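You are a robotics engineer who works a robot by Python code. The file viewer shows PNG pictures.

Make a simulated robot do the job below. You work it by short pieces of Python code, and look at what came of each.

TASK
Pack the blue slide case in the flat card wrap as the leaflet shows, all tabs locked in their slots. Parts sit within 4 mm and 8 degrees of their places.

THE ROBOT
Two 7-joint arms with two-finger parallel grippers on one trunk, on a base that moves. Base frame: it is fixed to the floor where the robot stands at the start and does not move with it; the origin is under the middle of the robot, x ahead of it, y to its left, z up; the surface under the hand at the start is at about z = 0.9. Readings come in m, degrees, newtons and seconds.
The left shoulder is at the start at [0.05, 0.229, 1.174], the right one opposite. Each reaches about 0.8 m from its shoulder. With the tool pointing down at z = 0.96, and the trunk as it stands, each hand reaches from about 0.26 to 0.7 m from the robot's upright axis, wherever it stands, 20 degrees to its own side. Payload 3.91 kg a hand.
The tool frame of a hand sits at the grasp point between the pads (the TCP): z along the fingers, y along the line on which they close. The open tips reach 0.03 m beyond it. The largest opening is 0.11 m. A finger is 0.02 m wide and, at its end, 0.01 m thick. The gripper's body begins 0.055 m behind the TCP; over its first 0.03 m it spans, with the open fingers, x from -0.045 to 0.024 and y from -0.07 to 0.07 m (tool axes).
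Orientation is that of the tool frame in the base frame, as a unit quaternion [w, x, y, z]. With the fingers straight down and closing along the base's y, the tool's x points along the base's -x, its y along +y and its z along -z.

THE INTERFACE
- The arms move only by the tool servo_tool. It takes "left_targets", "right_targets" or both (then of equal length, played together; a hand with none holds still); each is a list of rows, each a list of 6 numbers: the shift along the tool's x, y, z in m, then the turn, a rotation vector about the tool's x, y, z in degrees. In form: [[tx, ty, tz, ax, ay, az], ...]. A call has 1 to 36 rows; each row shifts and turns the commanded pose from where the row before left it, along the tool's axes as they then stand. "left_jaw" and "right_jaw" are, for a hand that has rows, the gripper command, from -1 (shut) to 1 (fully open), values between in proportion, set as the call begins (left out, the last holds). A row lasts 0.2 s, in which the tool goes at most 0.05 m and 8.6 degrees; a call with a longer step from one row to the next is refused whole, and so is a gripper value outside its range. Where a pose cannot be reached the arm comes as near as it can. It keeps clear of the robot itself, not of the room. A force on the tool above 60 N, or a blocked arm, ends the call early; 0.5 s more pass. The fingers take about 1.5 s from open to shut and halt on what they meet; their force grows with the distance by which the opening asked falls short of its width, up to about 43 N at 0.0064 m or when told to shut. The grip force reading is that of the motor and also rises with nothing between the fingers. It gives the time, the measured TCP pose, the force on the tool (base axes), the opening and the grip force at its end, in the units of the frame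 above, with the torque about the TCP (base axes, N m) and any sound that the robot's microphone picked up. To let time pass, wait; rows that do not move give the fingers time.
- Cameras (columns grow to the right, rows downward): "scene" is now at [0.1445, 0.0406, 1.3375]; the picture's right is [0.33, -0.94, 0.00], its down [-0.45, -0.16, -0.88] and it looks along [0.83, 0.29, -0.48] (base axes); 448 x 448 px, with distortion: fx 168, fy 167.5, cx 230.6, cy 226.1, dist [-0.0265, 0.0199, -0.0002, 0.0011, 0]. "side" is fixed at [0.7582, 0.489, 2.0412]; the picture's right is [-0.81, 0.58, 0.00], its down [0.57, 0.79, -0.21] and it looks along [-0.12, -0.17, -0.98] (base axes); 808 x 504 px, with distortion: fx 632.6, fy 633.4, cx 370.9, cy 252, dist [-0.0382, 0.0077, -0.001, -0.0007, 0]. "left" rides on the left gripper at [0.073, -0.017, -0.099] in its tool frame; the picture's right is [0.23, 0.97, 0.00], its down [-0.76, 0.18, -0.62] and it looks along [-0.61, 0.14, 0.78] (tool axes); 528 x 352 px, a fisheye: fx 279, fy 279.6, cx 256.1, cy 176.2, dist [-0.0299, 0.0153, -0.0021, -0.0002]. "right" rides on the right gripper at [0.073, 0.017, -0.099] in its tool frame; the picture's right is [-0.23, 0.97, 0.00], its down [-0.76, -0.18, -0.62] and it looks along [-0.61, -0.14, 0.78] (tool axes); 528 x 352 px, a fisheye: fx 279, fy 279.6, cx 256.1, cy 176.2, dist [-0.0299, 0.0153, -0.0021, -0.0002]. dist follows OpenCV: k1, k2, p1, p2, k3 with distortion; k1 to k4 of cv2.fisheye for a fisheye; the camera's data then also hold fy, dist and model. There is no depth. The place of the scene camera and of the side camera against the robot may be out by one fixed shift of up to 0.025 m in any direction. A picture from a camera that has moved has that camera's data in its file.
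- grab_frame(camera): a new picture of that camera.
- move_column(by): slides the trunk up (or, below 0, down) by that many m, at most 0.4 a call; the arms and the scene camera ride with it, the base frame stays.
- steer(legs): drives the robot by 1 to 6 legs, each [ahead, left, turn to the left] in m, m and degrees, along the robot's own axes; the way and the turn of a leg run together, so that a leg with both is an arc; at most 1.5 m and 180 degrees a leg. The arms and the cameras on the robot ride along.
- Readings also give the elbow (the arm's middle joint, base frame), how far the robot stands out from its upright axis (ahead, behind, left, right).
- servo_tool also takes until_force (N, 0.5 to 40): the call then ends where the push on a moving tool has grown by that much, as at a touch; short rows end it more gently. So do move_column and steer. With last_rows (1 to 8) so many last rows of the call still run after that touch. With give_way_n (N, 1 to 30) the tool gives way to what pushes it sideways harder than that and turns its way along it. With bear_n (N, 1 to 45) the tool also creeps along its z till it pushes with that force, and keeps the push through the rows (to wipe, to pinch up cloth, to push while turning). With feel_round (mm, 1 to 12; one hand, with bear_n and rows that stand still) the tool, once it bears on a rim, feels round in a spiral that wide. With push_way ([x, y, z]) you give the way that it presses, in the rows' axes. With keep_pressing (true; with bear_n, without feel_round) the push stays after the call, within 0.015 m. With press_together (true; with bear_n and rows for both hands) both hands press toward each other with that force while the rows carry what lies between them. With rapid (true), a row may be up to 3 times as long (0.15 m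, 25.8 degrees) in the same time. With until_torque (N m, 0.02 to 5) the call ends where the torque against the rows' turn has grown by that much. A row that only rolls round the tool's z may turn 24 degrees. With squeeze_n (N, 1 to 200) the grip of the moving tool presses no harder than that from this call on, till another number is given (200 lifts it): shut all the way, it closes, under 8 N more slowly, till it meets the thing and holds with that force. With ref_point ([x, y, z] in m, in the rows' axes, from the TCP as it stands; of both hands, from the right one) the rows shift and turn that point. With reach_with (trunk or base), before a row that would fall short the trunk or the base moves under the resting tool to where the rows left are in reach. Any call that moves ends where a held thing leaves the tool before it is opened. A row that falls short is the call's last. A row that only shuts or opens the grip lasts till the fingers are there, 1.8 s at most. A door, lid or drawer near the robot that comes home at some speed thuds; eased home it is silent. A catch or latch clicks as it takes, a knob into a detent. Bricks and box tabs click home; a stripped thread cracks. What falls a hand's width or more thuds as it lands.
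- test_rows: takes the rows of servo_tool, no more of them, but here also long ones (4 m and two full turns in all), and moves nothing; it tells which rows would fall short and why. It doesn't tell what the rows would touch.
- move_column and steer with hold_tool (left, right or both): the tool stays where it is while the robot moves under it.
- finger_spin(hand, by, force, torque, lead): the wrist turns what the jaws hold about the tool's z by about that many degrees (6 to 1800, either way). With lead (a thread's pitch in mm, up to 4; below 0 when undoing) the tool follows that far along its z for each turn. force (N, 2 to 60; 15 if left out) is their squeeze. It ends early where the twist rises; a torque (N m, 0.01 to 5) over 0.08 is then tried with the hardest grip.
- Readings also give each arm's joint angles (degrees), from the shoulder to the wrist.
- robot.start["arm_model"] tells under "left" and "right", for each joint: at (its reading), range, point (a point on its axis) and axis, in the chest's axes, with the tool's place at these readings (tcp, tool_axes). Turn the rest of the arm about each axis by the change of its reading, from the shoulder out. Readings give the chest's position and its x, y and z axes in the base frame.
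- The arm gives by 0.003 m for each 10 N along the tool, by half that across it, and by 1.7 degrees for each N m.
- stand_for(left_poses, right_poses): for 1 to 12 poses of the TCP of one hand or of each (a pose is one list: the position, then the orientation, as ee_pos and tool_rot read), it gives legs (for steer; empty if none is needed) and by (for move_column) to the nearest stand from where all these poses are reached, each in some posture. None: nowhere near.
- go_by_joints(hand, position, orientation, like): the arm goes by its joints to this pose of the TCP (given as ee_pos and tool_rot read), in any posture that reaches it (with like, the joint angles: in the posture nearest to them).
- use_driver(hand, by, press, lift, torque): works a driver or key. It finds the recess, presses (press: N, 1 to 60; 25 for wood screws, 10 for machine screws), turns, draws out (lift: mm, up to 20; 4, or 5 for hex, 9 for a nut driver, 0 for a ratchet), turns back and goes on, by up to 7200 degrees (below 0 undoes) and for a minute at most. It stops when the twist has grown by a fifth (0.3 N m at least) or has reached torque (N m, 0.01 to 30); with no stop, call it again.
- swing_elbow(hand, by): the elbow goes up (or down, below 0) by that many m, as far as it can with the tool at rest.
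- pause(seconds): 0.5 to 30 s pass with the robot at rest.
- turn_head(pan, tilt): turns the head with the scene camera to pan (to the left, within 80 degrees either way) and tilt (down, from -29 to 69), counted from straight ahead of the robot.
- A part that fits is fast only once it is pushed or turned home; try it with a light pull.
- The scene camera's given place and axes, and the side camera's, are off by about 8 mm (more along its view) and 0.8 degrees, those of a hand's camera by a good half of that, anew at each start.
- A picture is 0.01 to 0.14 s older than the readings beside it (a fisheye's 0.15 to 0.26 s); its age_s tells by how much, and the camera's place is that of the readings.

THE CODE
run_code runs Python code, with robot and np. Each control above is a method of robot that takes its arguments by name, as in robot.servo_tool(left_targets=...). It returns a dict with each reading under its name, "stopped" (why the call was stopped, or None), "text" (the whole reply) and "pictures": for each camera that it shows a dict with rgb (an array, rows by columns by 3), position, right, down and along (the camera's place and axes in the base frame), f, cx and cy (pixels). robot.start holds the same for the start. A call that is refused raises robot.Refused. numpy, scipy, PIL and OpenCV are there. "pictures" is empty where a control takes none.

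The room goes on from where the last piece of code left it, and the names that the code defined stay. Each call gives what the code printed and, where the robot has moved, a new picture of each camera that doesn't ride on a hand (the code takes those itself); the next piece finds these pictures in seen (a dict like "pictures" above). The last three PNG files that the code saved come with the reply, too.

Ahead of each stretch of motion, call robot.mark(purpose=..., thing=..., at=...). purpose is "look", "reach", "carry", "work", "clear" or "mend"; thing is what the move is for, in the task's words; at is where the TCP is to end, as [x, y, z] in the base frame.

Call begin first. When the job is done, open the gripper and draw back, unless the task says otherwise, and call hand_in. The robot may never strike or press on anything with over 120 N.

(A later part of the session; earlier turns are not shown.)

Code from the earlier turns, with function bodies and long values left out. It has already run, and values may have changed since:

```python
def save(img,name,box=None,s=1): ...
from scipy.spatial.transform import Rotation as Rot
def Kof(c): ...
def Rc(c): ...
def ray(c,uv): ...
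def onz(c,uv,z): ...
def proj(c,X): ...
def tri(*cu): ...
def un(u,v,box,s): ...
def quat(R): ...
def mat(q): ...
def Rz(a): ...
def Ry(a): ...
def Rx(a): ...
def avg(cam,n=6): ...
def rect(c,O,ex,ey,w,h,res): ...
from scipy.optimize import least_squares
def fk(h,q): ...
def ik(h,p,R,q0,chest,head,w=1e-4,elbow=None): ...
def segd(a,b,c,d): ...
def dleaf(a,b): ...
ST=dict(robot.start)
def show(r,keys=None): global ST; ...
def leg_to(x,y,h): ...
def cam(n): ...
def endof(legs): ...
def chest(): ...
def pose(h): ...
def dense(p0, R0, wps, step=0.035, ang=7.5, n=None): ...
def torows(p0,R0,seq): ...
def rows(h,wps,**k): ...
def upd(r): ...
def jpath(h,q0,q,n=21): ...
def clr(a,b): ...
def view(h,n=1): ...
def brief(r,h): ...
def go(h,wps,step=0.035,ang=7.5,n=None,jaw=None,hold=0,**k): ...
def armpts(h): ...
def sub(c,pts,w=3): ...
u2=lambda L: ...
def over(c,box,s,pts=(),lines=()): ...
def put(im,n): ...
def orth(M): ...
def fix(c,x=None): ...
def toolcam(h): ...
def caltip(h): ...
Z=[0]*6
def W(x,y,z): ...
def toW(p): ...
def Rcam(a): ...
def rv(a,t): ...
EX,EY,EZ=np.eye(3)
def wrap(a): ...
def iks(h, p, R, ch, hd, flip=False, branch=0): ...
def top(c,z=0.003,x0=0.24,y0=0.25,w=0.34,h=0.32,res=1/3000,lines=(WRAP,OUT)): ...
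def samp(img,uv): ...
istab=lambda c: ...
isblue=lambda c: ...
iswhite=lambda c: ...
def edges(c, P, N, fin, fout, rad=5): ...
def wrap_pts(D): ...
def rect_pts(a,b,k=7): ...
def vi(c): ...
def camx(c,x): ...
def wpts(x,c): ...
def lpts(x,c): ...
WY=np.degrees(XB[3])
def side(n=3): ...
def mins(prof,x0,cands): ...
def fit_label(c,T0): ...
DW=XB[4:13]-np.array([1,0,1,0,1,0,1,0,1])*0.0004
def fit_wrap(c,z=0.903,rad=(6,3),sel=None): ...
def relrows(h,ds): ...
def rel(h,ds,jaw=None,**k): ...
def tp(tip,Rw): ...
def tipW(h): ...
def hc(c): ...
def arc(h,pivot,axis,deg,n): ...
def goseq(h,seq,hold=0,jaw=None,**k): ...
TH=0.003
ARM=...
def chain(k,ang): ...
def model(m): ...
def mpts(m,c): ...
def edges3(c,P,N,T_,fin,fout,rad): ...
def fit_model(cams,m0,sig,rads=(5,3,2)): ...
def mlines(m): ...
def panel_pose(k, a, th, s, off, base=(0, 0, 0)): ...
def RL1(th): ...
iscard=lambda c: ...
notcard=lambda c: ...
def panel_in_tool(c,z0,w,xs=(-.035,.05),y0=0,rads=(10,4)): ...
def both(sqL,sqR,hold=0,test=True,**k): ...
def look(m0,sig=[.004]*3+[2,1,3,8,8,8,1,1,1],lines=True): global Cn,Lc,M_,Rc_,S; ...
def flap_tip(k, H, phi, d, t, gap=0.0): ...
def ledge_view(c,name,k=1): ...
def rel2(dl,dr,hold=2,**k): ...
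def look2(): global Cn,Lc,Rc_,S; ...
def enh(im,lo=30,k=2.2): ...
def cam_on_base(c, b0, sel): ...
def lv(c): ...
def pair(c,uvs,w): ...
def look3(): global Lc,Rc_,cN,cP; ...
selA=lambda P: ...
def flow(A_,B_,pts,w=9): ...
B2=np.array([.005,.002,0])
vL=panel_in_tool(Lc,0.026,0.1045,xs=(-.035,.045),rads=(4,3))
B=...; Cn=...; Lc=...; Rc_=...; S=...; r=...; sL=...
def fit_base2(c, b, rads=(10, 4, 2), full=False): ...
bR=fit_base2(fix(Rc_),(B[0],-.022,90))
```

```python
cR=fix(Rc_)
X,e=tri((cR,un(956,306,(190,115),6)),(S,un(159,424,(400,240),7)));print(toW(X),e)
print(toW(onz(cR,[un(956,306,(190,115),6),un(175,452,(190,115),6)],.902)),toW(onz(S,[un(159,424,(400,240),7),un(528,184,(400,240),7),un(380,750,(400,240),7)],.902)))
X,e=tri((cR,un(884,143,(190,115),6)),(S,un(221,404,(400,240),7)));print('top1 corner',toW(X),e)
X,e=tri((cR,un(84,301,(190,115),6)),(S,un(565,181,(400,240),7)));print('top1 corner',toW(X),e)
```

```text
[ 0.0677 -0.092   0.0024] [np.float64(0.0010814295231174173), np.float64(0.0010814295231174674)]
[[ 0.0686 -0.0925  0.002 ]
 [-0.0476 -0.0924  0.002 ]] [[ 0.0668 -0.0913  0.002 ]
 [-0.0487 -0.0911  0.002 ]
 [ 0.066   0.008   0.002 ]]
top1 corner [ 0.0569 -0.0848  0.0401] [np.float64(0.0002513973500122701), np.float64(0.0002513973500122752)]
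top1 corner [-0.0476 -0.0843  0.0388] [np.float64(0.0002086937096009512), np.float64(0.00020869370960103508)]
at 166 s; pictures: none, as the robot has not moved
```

```python
R60=Rx(60)@Rcam(90);X2=0.0045
pr=tp((X2,-.097,.015),R60);print(clr(*pr))
robot.mark(purpose='mend',thing='base of the card wrap',at=tp((X2,-.057,.009),R60)[0].tolist())
H2b=np.array([X2,.0462,.0335])
n=9;sqR=dense(*pose('right'),[pr],n=n);sqL=[(p+[0,0,.0015*(i+1)/n],R) for i,(p,R) in enumerate(arc('left',H2b,EX,-4,n))]
r=both(sqL,sqR,hold=2,right_jaw=-1)
r=robot.swing_elbow(hand='left',by=-0.14);brief(r,'left')
r=rel('right',[(0,0,-.001)]*11,until_force=3);print(tipW('right'))
def look4(name='b.png'):
    global S,Lc,Rc_,Cn,vL
    S=side();Lc=view('left',2);Rc_=view('right',4);Cn=avg('scene',6)
    d=toolcam('left');vL=panel_in_tool2(Lc,vL)
    print('left tool',Rot.from_matrix(Rz(-WY)@pose('left')[1]@RL1(180).T).as_rotvec(degrees=True).round(1),tipW('left'))
    save(Rc_['rgb'],name,(110,0,410,200),3.6);put(enh(over(Cn,(190,195,290,270),10),20,1.6),'c.png')
def panel_in_tool2(c,v0,w=0.1045,xs=(-.035,.04),rads=(14,6,3)):
    d=toolcam(c['hand']);d['rgb']=c['rgb'];d=fix(d);v=np.array(v0,float);s=np.linspace(*xs,24)
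    def pp(v):
        R=Rot.from_rotvec(v[2:],degrees=True).as_matrix();P=np.vstack([np.c_[s,0*s+k*w/2,0*s] for k in(-1,1)])
        return P@R.T+[0,v[0],v[1]],np.repeat([-EY,EY],24,0),np.tile(R[:,0],(48,1))
    for rad in rads:
        ok,uv,n=edges3(d,*pp(v),iscard,notcard,rad)
        so=least_squares(lambda v:np.r_[((proj(d,pp(v)[0])-uv)*n).sum(1)[ok]/.3,v[2]/.2],v,x_scale=[.001,.001,1,1,1],loss='soft_l1');v=so.x
    print(c['hand'],ok[:24].sum(),ok[24:].sum(),'res',np.median(np.abs(so.fun)).round(2),'face y,z mm',(v[:2]*1000).round(1),'rot',v[2:].round(1));return v
vL=np.array([0,.0257,0,15.6,0]);look4()
```

```text
0.019737509950979733
left pos [0.5266, 0.545, 0.9805] F [-0.1, 0.6, -0.1] T [-0.07, -0.02, -0.04] gap 0.1021 42.5 q [113.6, -3.7, -140.9, 96.8, -53.0, 24.2, -20.3] el [0.4728, 0.7902, 1.388] chest [0.1213, 0.613, 1.2781] stop None
  >> left joints allow a turn about the tool's z of: [160.0, -200.0]
  >> right joints allow a turn about the tool's z of: [310.0, -80.0]
right pos [0.5231, 0.4031, 0.9289] F [0.2, 0.4, 0.1] T [0.01, 0.0, 0.01] gap 0.0147 0.0 q [34.3, 55.6, -59.9, 88.9, -53.2, 56.7, -93.3] el [0.2544, 0.1305, 1.1279] chest [0.1213, 0.613, 1.2781] stop None
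  >> left joints allow a turn about the tool's z of: [160.0, -200.0]
  >> right joints allow a turn about the tool's z of: [310.0, -80.0]
tips [0.0042 0.0107 0.0517] [ 0.0059 -0.0969  0.014 ]
left pos [0.5262, 0.5458, 0.9809] F [-0.6, 1.3, -0.1] T [-0.02, -0.05, 0.01] gap 0.1021 43.1 q [84.5, 15.5, -104.7, 96.9, -96.3, 58.8, -5.9] el [0.4898, 0.886, 1.2461] chest [0.1211, 0.6138, 1.2791] stop None
right pos [0.5229, 0.4038, 0.9234] F [0.2, -1.1, 0.5] T [-0.02, 0.0, 0.0] gap 0.0 0.2 q [34.1, 54.9, -60.3, 87.8, -53.0, 56.6, -94.3] el [0.2572, 0.1309, 1.1275] chest [0.1213, 0.6139, 1.279] stop stopped in row 9 (right hand): the force on the tool changed by as much as was asked; the commanded pose now lies on the row's line, as far along as the tool got
  >> right joints allow a turn about the tool's z of: [310.0, -80.0]
  >> stopped in row 9 (right hand): the force on the tool changed by as much as was asked; the commanded pose now lies on the row's line, as far along as the tool got
[ 0.0057 -0.0963  0.0085]
left 24 24 res 0.35 face y,z mm [ 0.5 26. ] rot [-0.  16.8  0.1]
left tool [-16.   -0.7   0.2] [0.0037 0.0112 0.0522]
at 172 s; pictures: scene, side, b.png, c.png
```

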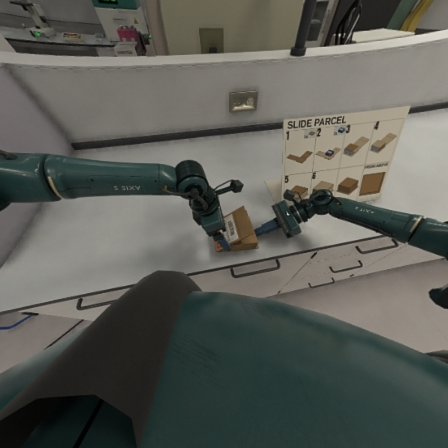

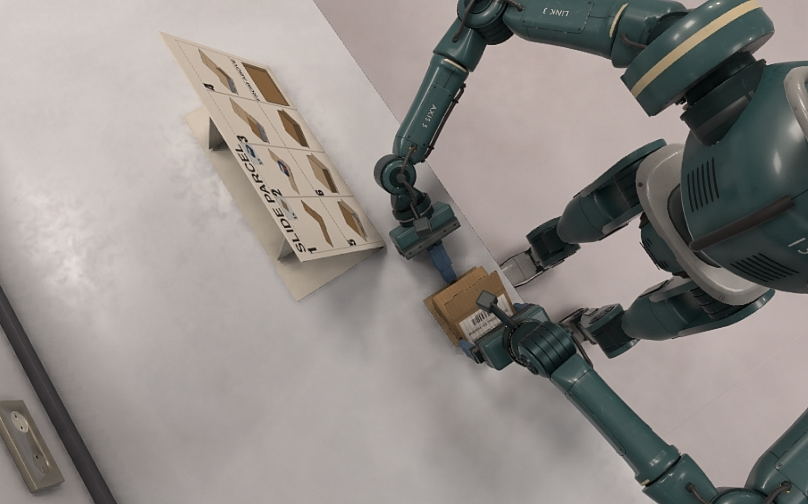

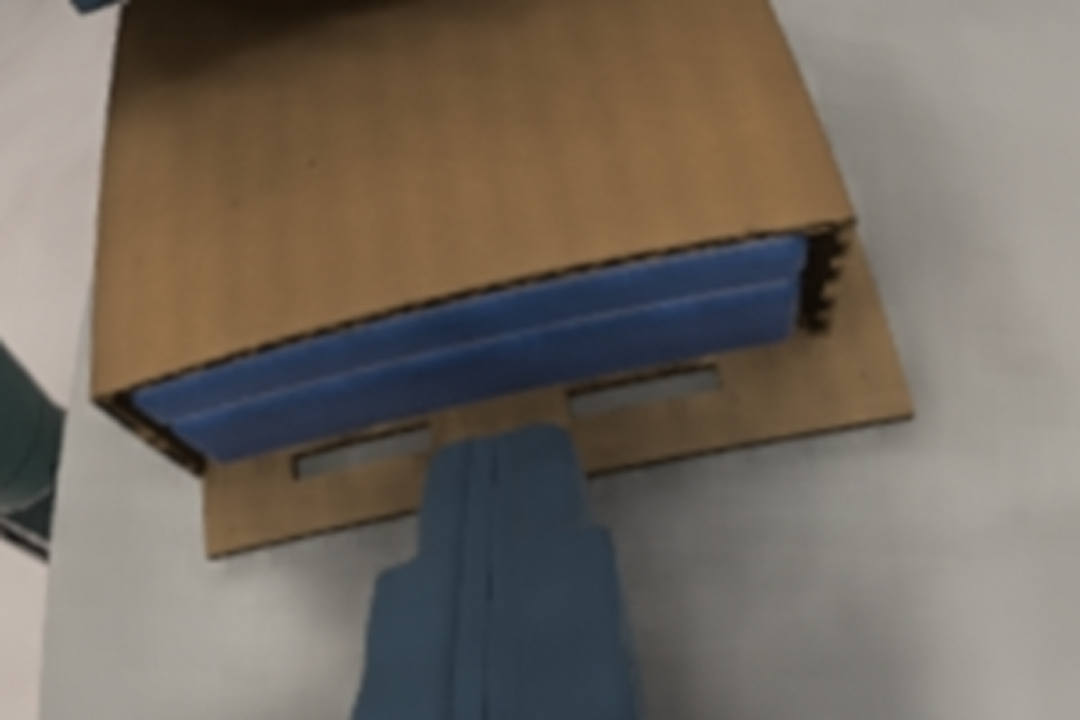

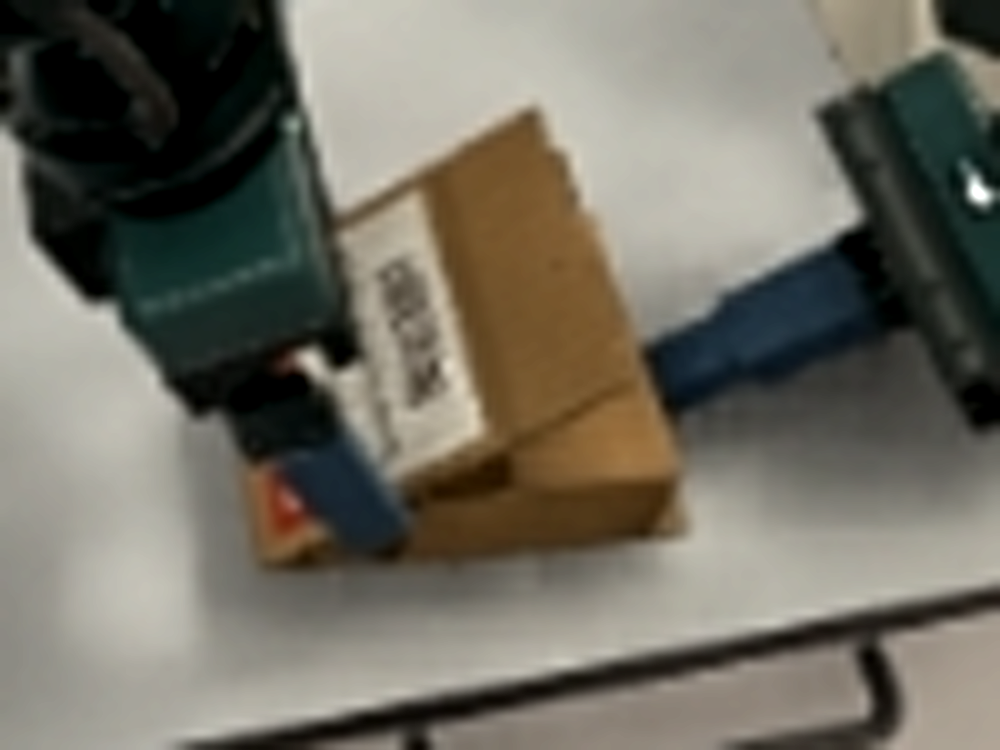

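```python
r=rel('right',[(0,.002,.0003)]+[(0,.002,0)]*11,until_force=9);print(tipW('right'),r['left_ft_force'],r['left_torque'])
look4()
```

```text
right pos [0.5244, 0.4133, 0.9241] F [-0.4, -1.0, 0.0] T [0.02, 0.0, 0.01] gap 0.0 0.1 q [34.4, 54.2, -60.7, 88.8, -54.2, 55.4, -92.7] el [0.263, 0.135, 1.1244] chest [0.1213, 0.6139, 1.279] stop stopped in row 9 (right hand): the force on the tool changed by as much as was asked; the commanded pose now lies on the row's line, as far along as the tool got
  >> right joints allow a turn about the tool's z of: [310.0, -80.0]
  >> stopped in row 9 (right hand): the force on the tool changed by as much as was asked; the commanded pose now lies on the row's line, as far along as the tool got
[ 0.0067 -0.0867  0.0091] [0.1, 1.9, 0.3] [-0.01, 0.02, -0.05]
left 24 24 res 0.29 face y,z mm [ 0.4 26. ] rot [ 0.  16.8  0.1]
left tool [-15.5  -0.7   0.2] [0.0042 0.0121 0.0534]
at 175 s; pictures: scene, side, b.png, c.png
```

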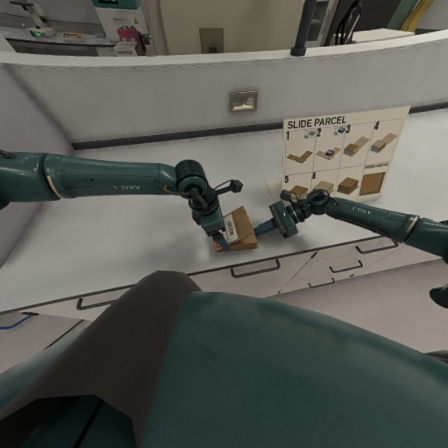

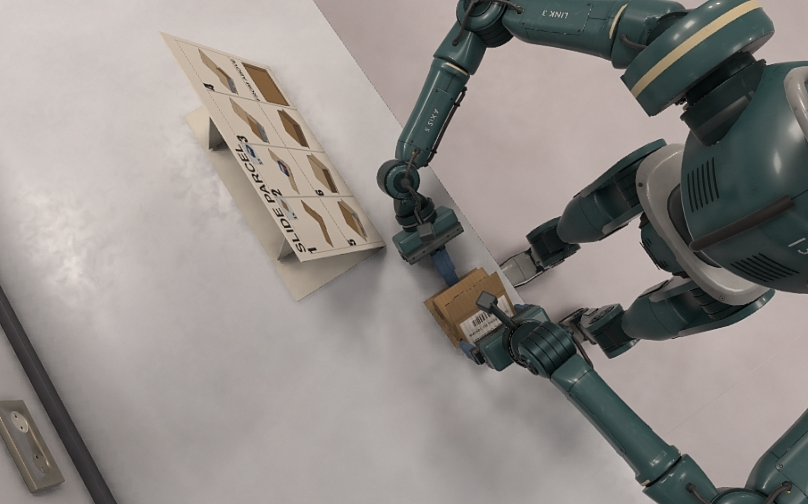

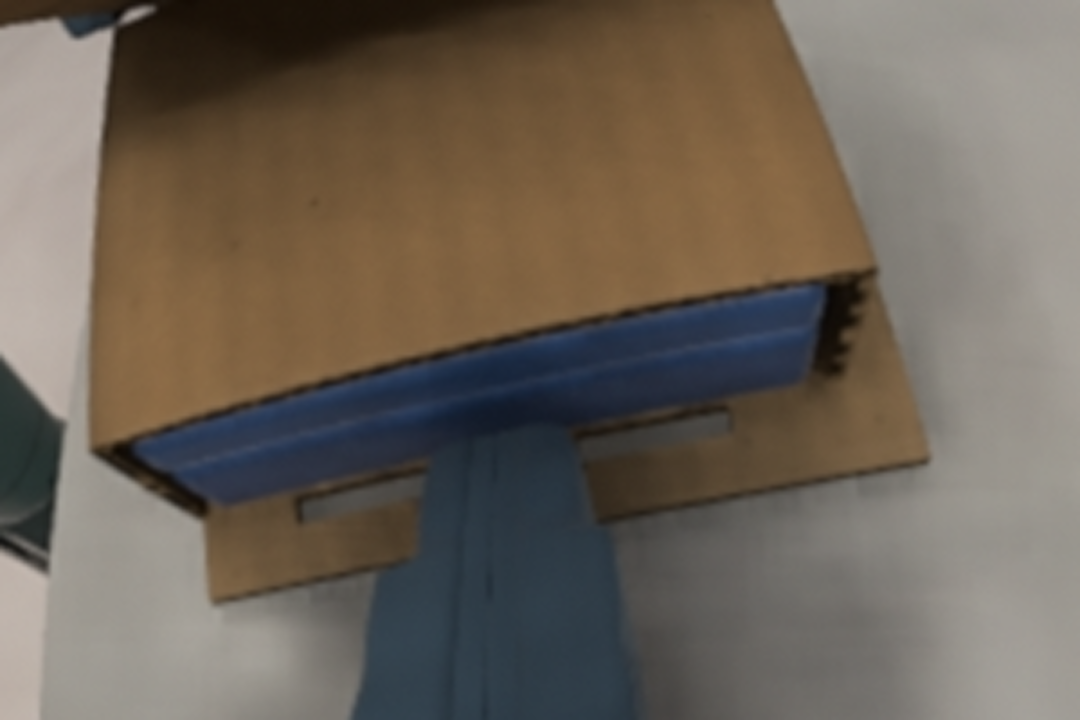

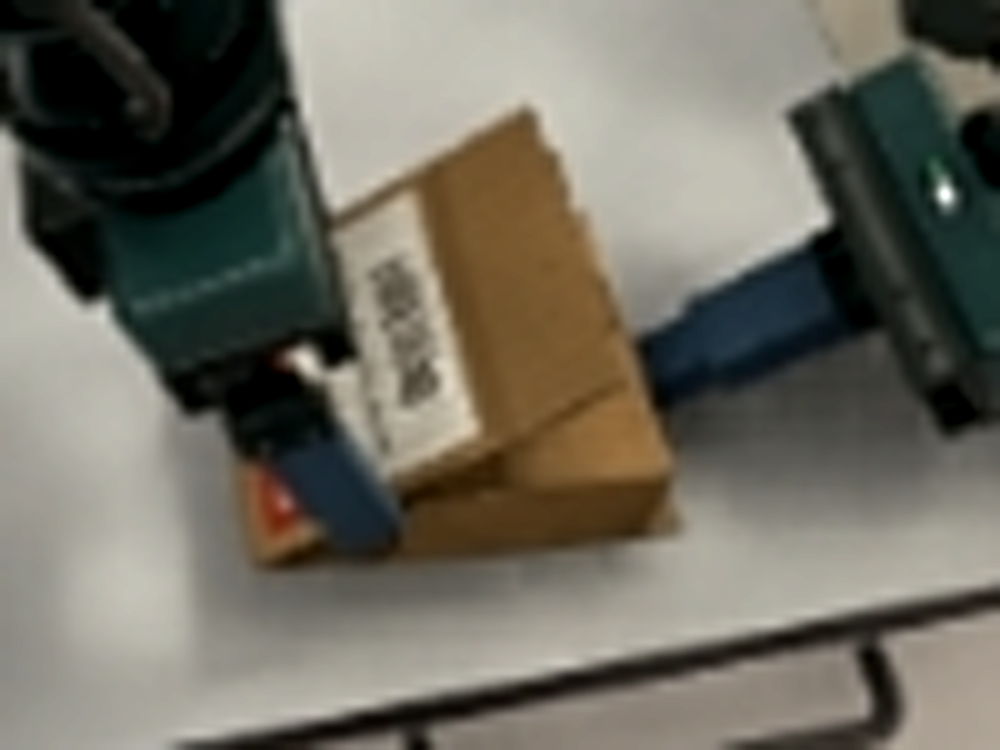

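```python
def pairW(c,uvs,w):
    a=toW(onz(c,uvs,0.903));C=toW(c['position']);k=w/np.linalg.norm(a[0]-a[1]);return C+(a-C)*k
cR=fix(Rc_);bx_=(110,0)
le=pairW(cR,[un(212,603,bx_,3.6),un(931,459,bx_,3.6)],.1163);te=pairW(cR,[un(90,448,bx_,3.6),un(878,268,bx_,3.6)],.1052)
print(le,te);d_=te.mean(0)-le.mean(0);tau=np.degrees(np.arctan2(d_[2],d_[1])-np.arctan2(36.5,14.6));print(d_,tau)
def u_(a): return np.array([0,np.cos(np.radians(a)),np.sin(np.radians(a))])
tl=tipW('left');th=164.5-17.2;H2b=tl-sL*u_(th)-.0018*u_(th+90);Ye=le[:,1].mean();H2a=np.array([tl[0],Ye,0])+.1009*u_(tau)+.0015*u_(tau+90);print(H2b,H2a,np.linalg.norm(H2b-H2a),np.degrees(np.arctan2(*(H2b-H2a)[[2,1]])))
R80=Rx(80)@Rcam(90)
def onbox(Ye,tau,pre): return np.array([X2,Ye,0])+.044*u_(tau)+.0385*u_(tau+90)+[0,.0017,.0098-pre]
n=14;p,R=pose('left');sqL=[(p+Rz(WY)@[0,.042*min(1,(i+1)/10),0],R) for i in range(n)]
tr=tipW('right');top_=onbox(Ye+.042,tau,-.007);print(top_)
sqR=dense(*pose('right'),[tp(tr+[0,-.002,.012],R60),tp([X2,-.07,.062],Rx(74)@Rcam(90)),tp(top_,R80)],n=n)
print(min(clr(a,b) for a,b in sqR))
robot.mark(purpose='mend',thing='base of the card wrap',at=sqR[-1][0].tolist())
if 8<tau<16 and min(clr(a,b) for a,b in sqR)>0.02:
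    r=both(sqL,sqR,hold=2);look4();save(Rc_['rgb'],'b.png',None,2)
```

```text
[[-0.0479 -0.0901  0.0029]
 [ 0.0684 -0.0896  0.0029]] [[-0.0474 -0.0827  0.0415]
 [ 0.0578 -0.0825  0.0415]]
[-0.0051  0.0072  0.0386] 11.20090635357123
[0.0042 0.0486 0.0321] [0.0042 0.0089 0.0211] 0.041277352093280366 15.513919164425806
[ 0.0045 -0.0105  0.0631]
0.02754811896522223
left pos [0.5273, 0.5884, 0.9804] F [-0.6, 0.5, -0.9] T [-0.06, -0.01, -0.01] gap 0.1021 42.5 q [85.1, 22.9, -105.6, 102.5, -96.9, 58.4, -7.6] el [0.4817, 0.9255, 1.2486] chest [0.1213, 0.6138, 1.279] stop None
  >> left joints allow a turn about the tool's z of: [160.0, -180.0]
  >> right joints allow a turn about the tool's z of: [330.0, -80.0]
right pos [0.5229, 0.4877, 0.9672] F [0.0, 0.1, -0.9] T [0.0, 0.02, 0.02] gap 0.0 0.1 q [28.4, 45.9, -54.1, 89.5, -41.8, 55.1, -99.8] el [0.2637, 0.1646, 1.0841] chest [0.1213, 0.6138, 1.279] stop None
  >> left joints allow a turn about the tool's z of: [160.0, -180.0]
  >> right joints allow a turn about the tool's z of: [330.0, -80.0]
tips [0.0034 0.0543 0.0515] [ 0.0024 -0.0089  0.0619]
left 24 24 res 0.22 face y,z mm [ 0.5 26. ] rot [ 0.  16.8  0.1]
left tool [-15.5  -0.7   0.2] [0.0034 0.0543 0.0515]
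at 178 s; pictures: scene, side, c.png, b.png
```

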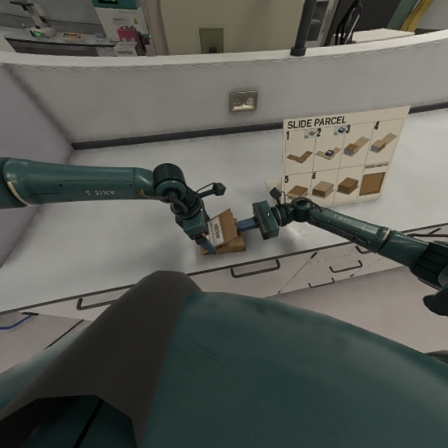

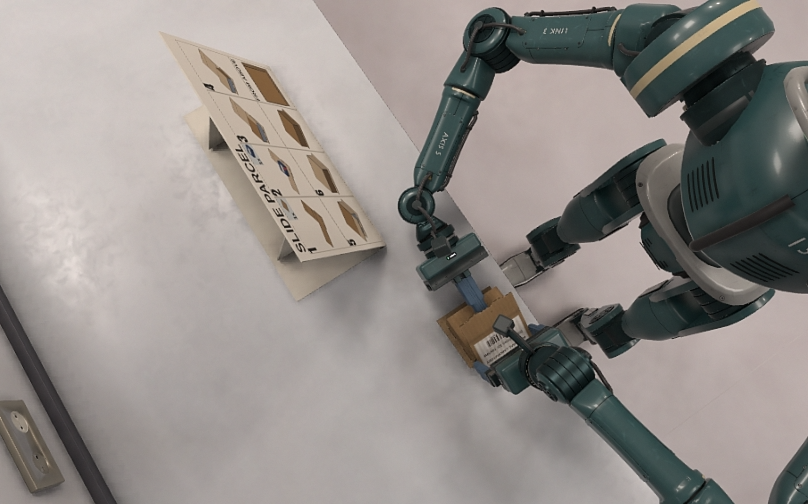

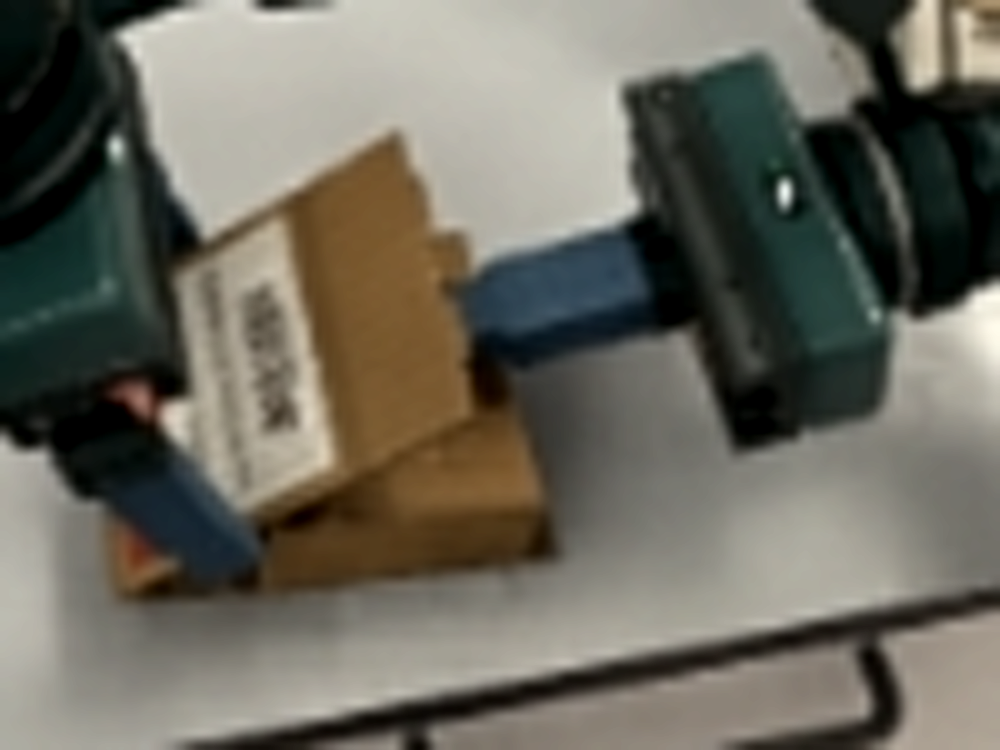

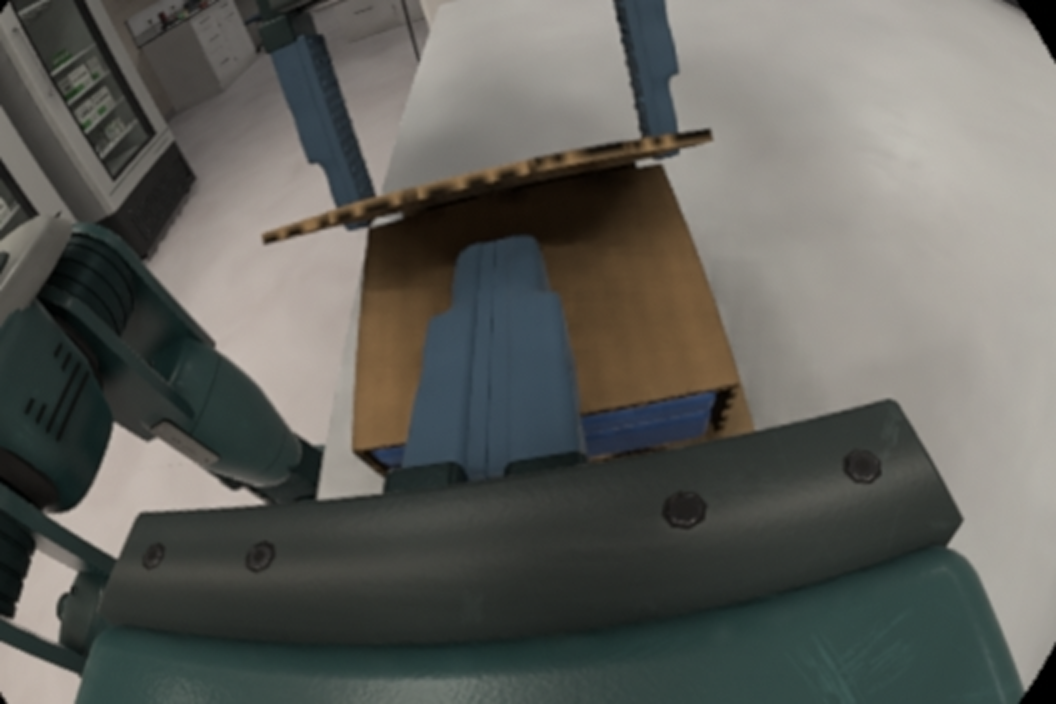

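```python
Ye2=Ye+.042;tr=tipW('right');eR=tr-onbox(Ye2,tau,-.006)
def y2b(t): return .1009*np.cos(np.radians(t))-.0015*np.sin(np.radians(t))+np.sqrt(.0391**2-(.0315-.1009*np.sin(np.radians(t))-.0015)**2)
p,R=pose('left');sqL=[];sqR=[]
for pre in (-.003,0,.002): sqL.append((p,R));sqR.append(tp(onbox(Ye2,tau,pre)+eR,R80))
for t_ in np.linspace(tau,0,11)[1:]:
    sqL.append((p+Rz(WY)@[0,y2b(t_)-y2b(tau),0],R));sqR.append(tp(onbox(Ye2,t_,.002+.003*(1-t_/tau))+eR,R80))
r=both(sqL,sqR,hold=3);look4();save(Rc_['rgb'],'b.png',None,2)
```

```text
left pos [0.528, 0.5798, 0.9797] F [-1.5, 3.6, -3.3] T [0.03, 0.0, -0.05] gap 0.1021 42.6 q [84.9, 21.0, -105.4, 101.0, -96.9, 58.8, -7.1] el [0.4855, 0.9133, 1.2455] chest [0.1208, 0.6142, 1.279] stop None
  >> left joints allow a turn about the tool's z of: [160.0, -180.0]
  >> right joints allow a turn about the tool's z of: [330.0, -80.0]
right pos [0.524, 0.4963, 0.9543] F [0.4, -0.3, 9.8] T [0.26, -0.01, -0.03] gap 0.0 0.0 q [27.4, 43.0, -54.0, 86.2, -41.6, 55.9, -102.6] el [0.2619, 0.1732, 1.0744] chest [0.1208, 0.6142, 1.279] stop None
  >> left joints allow a turn about the tool's z of: [160.0, -180.0]
  >> right joints allow a turn about the tool's z of: [330.0, -80.0]
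tips [0.0044 0.0459 0.0508] [ 0.0033 -0.0002  0.0496]
left 24 24 res 0.3 face y,z mm [ 0.5 26. ] rot [ 0.  16.8  0.1]
left tool [-15.3  -0.6   0.2] [0.0044 0.0459 0.0508]
at 181 s; pictures: scene, side, c.png, b.png
```

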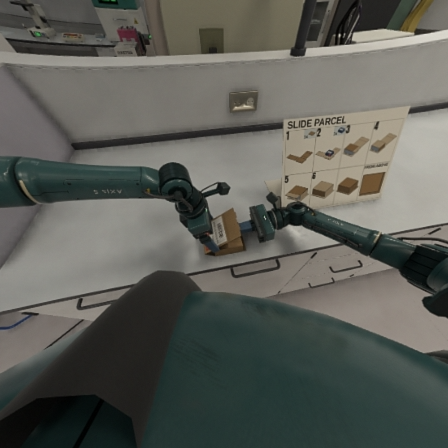

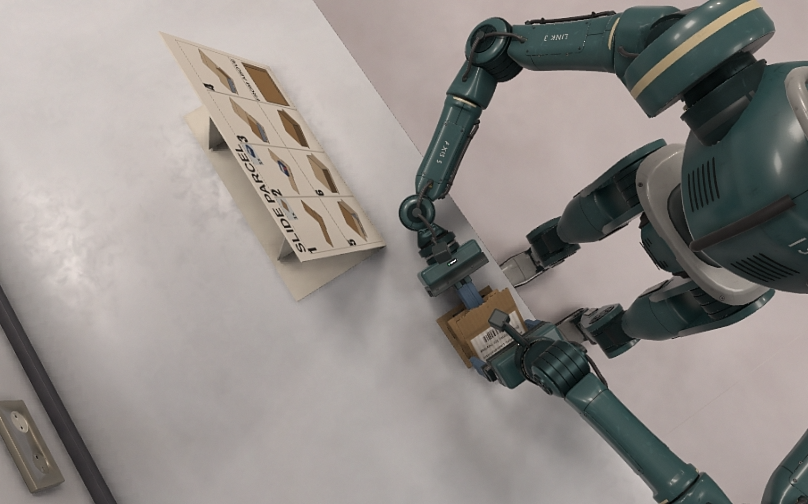

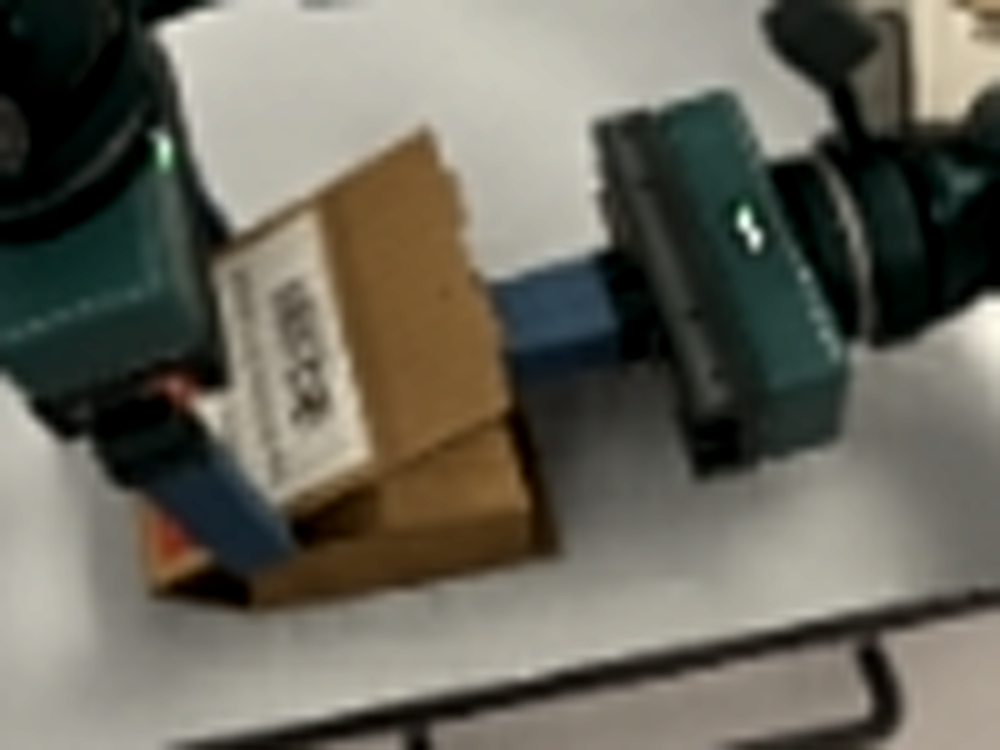

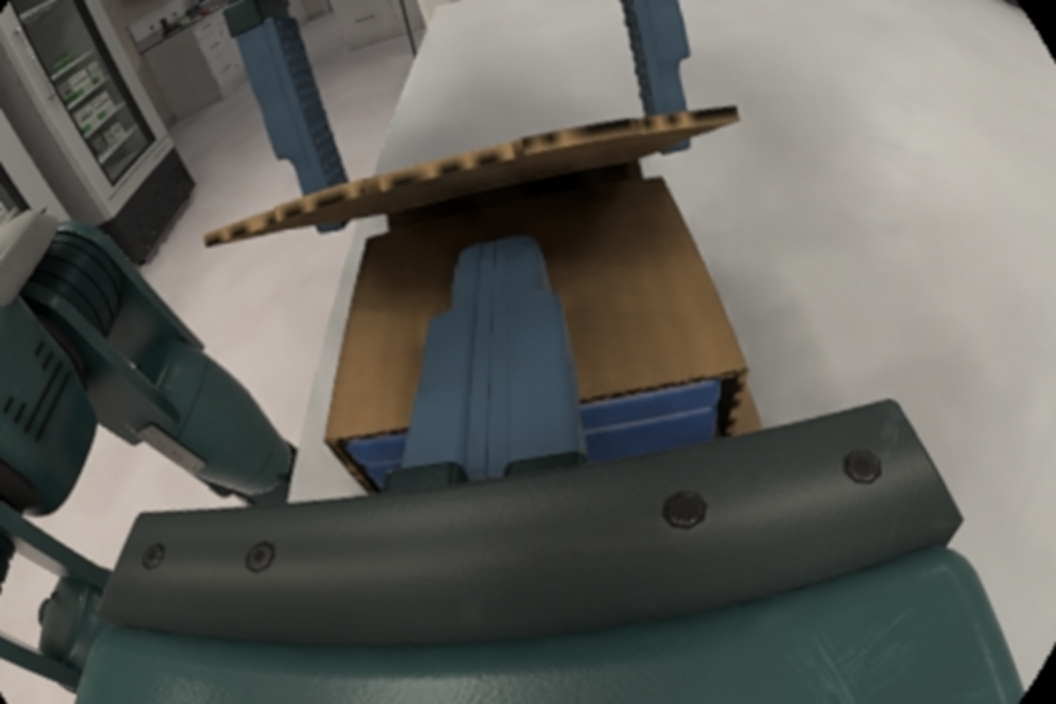

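```python
cR=fix(Rc_);te=pairW(cR,u2([(327,441),(748,368)]),.1052);tf=pairW(cR,u2([(366,239),(662,177)]),.1052);print(te,tf)
tl=tipW('left');th=164.7-17.2;H2b=tl-sL*u_(th)-.0018*u_(th+90)
Yb=te[:,1].mean()+.0418;H2a=np.array([0,Yb+.0445,.0015]);print(Yb,H2b,H2a,np.linalg.norm((H2b-H2a)[1:]),np.degrees(np.arctan2(*(H2b-H2a)[[2,1]])))
# hinge 2b as the left camera sees it
d=toolcam('left');d['rgb']=Lc['rgb'];d=fix(d);Rp=Rot.from_rotvec(vL[2:],degrees=True).as_matrix();o=np.array([0,vL[0],vL[1]])
put(rect(d,o+Rp@[.1,-.06,0],Rp[:,1],-Rp[:,0],.12,.155,1/6000),'a.png')
put(over(S,(420,270,560,390),7),'b.png')
```

```text
[[-0.0475 -0.0365  0.0383]
 [ 0.0577 -0.0364  0.0383]] [[-0.0482  0.0471  0.0405]
 [ 0.057   0.0466  0.0405]]
0.005308281396222747 [0.0044 0.0825 0.0296] [0.     0.0498 0.0015] 0.04307600582724591 40.72756949326603
at 181 s; pictures: a.png, b.png
```

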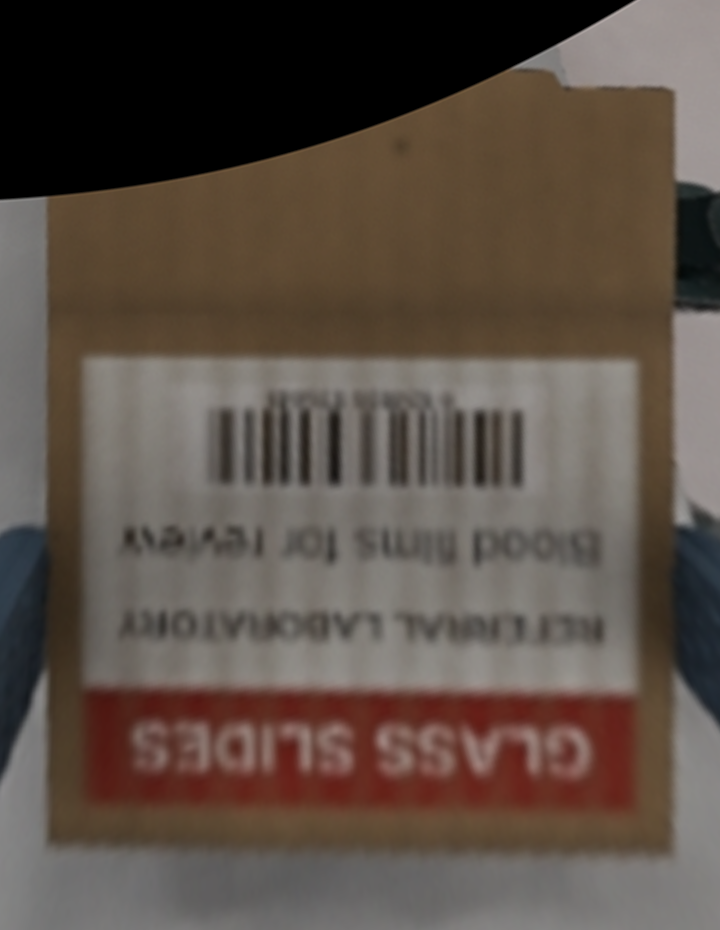

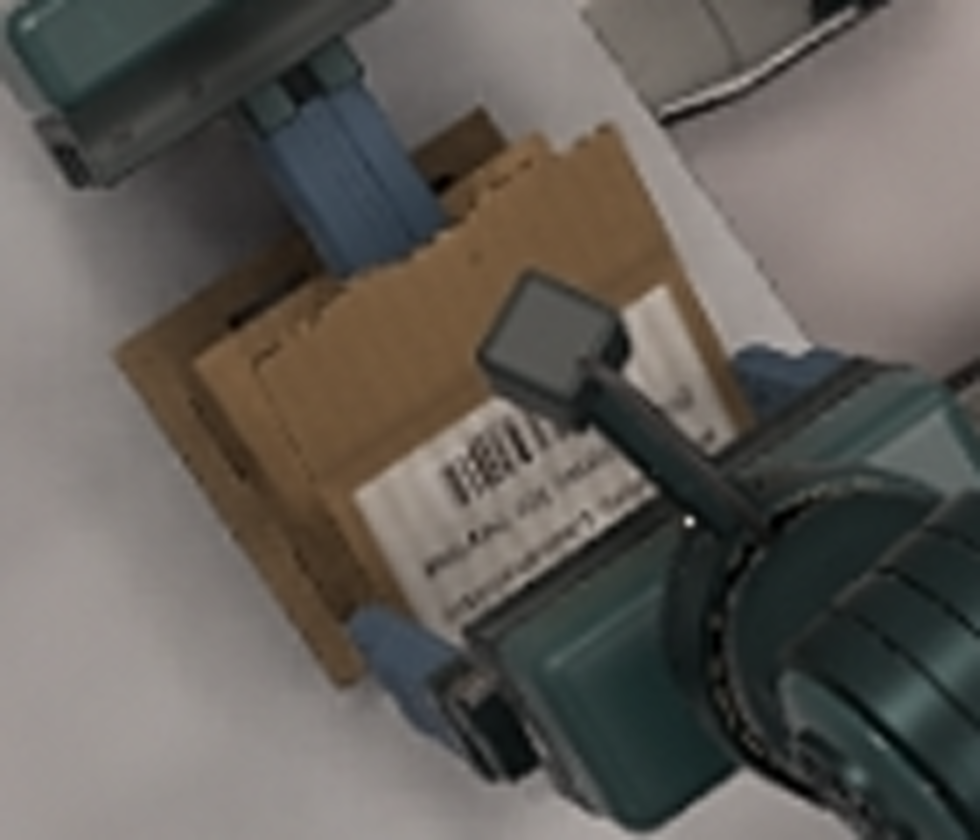

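```python
p,R=pose('left');pr_,Rr_=pose('right');sqL=[];sqR=[];n=12
for i in range(1,n+1):
    u=i/n;a=41+46*u
    sqL.append((p+Rz(WY)@(.0391*(u_(a)-u_(41))+[0,0,-.0036*u]),R));sqR.append((pr_+[0,0,-.002*min(1,3*u)],Rr_))
r=both(sqL,sqR,hold=3);look4();save(Rc_['rgb'],'b.png',None,2)
bS=fit_base2(S,(.003,.006,90),rads=(4,2),full=True)
```

```text
left pos [0.527, 0.552, 0.9895] F [1.0, 3.0, -6.1] T [-0.01, -0.04, 0.02] gap 0.1021 43.0 q [85.3, 16.5, -104.0, 98.1, -95.8, 60.2, -5.7] el [0.4883, 0.89, 1.2504] chest [0.1209, 0.6142, 1.279] stop None
  >> left joints allow a turn about the tool's z of: [160.0, -180.0]
  >> right joints allow a turn about the tool's z of: [330.0, -80.0]
right pos [0.5244, 0.4962, 0.954] F [-0.3, 0.4, 11.8] T [0.34, -0.03, 0.01] gap 0.0 0.0 q [27.4, 42.9, -53.8, 85.9, -41.4, 56.2, -102.9] el [0.2632, 0.1757, 1.0749] chest [0.1209, 0.6142, 1.279] stop None
  >> left joints allow a turn about the tool's z of: [160.0, -180.0]
  >> right joints allow a turn about the tool's z of: [330.0, -80.0]
tips [0.0045 0.018  0.0606] [ 0.0037 -0.0002  0.0495]
left 24 24 res 0.3 face y,z mm [ 0.5 26.1] rot [ 0.  16.9  0.1]
left tool [-15.4  -0.6   0.3] [0.0045 0.018  0.0606]
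base 12 12 0 0.24 [ 2.4 -4. ] 90.11
at 184 s; pictures: scene, side, c.png, b.png
```

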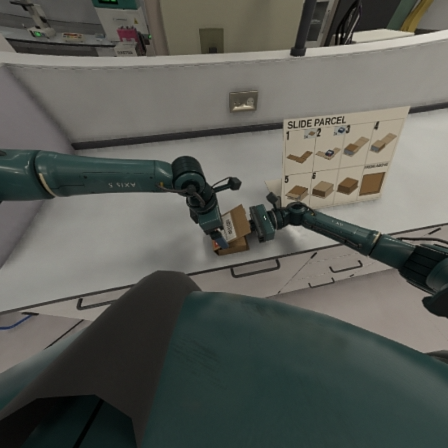

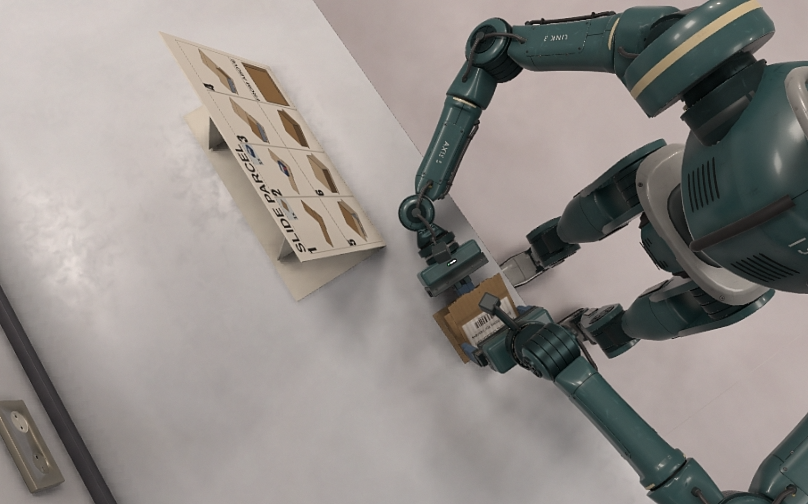

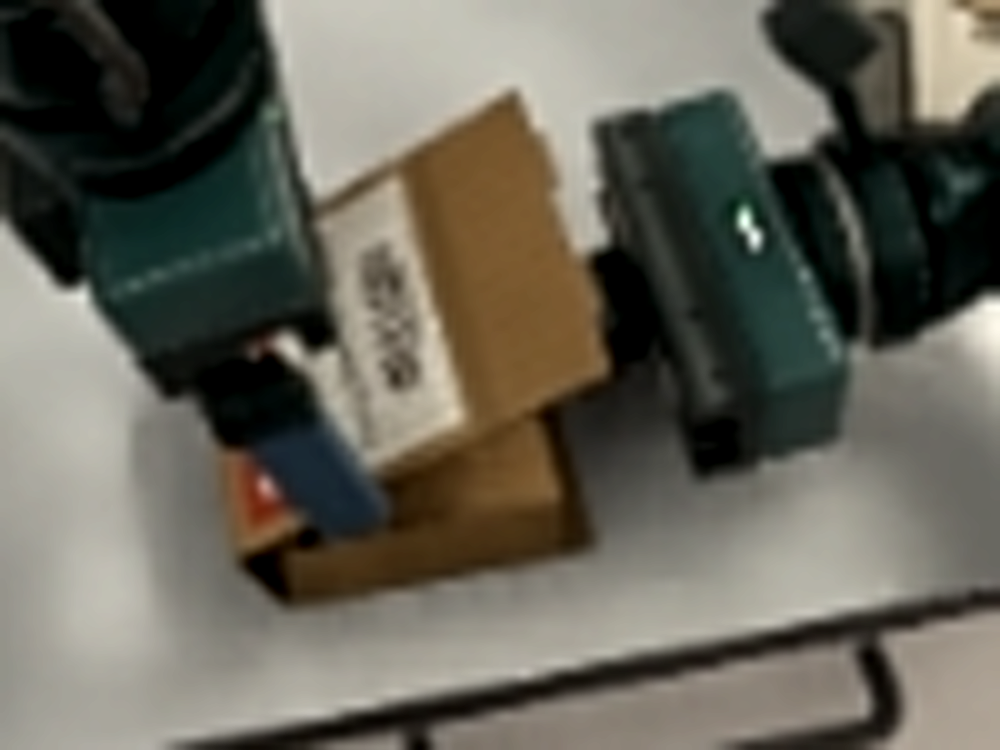

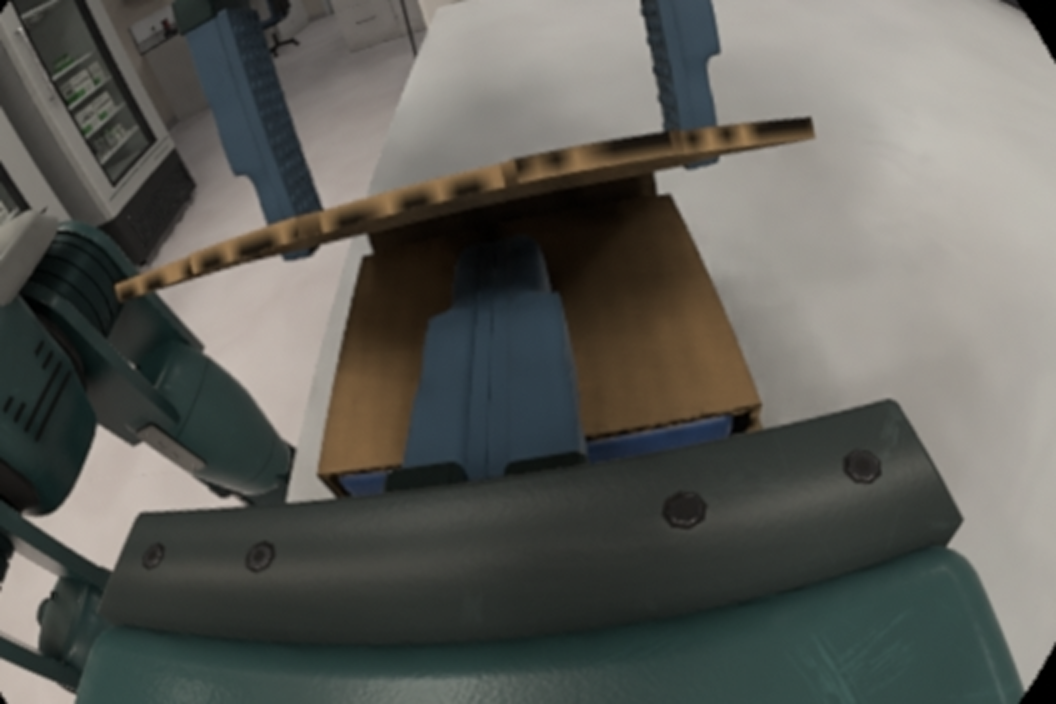

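```python
import inspect
print(ARM[3])
r=look4()
print(r)
```

```text
{'h': 0.0445, 'L': (0.0391, 0.0895, 0.0375), 'w': (-0.0514, 0.0531), 'd': array([0., 1., 0.]), 's': array([1., 0., 0.])}
left 24 24 res 0.3 face y,z mm [ 0.5 26.1] rot [ 0.  16.9  0.1]
left tool [-15.4  -0.6   0.3] [0.0045 0.018  0.0606]
None
at 184 s; pictures: b.png, c.png
```

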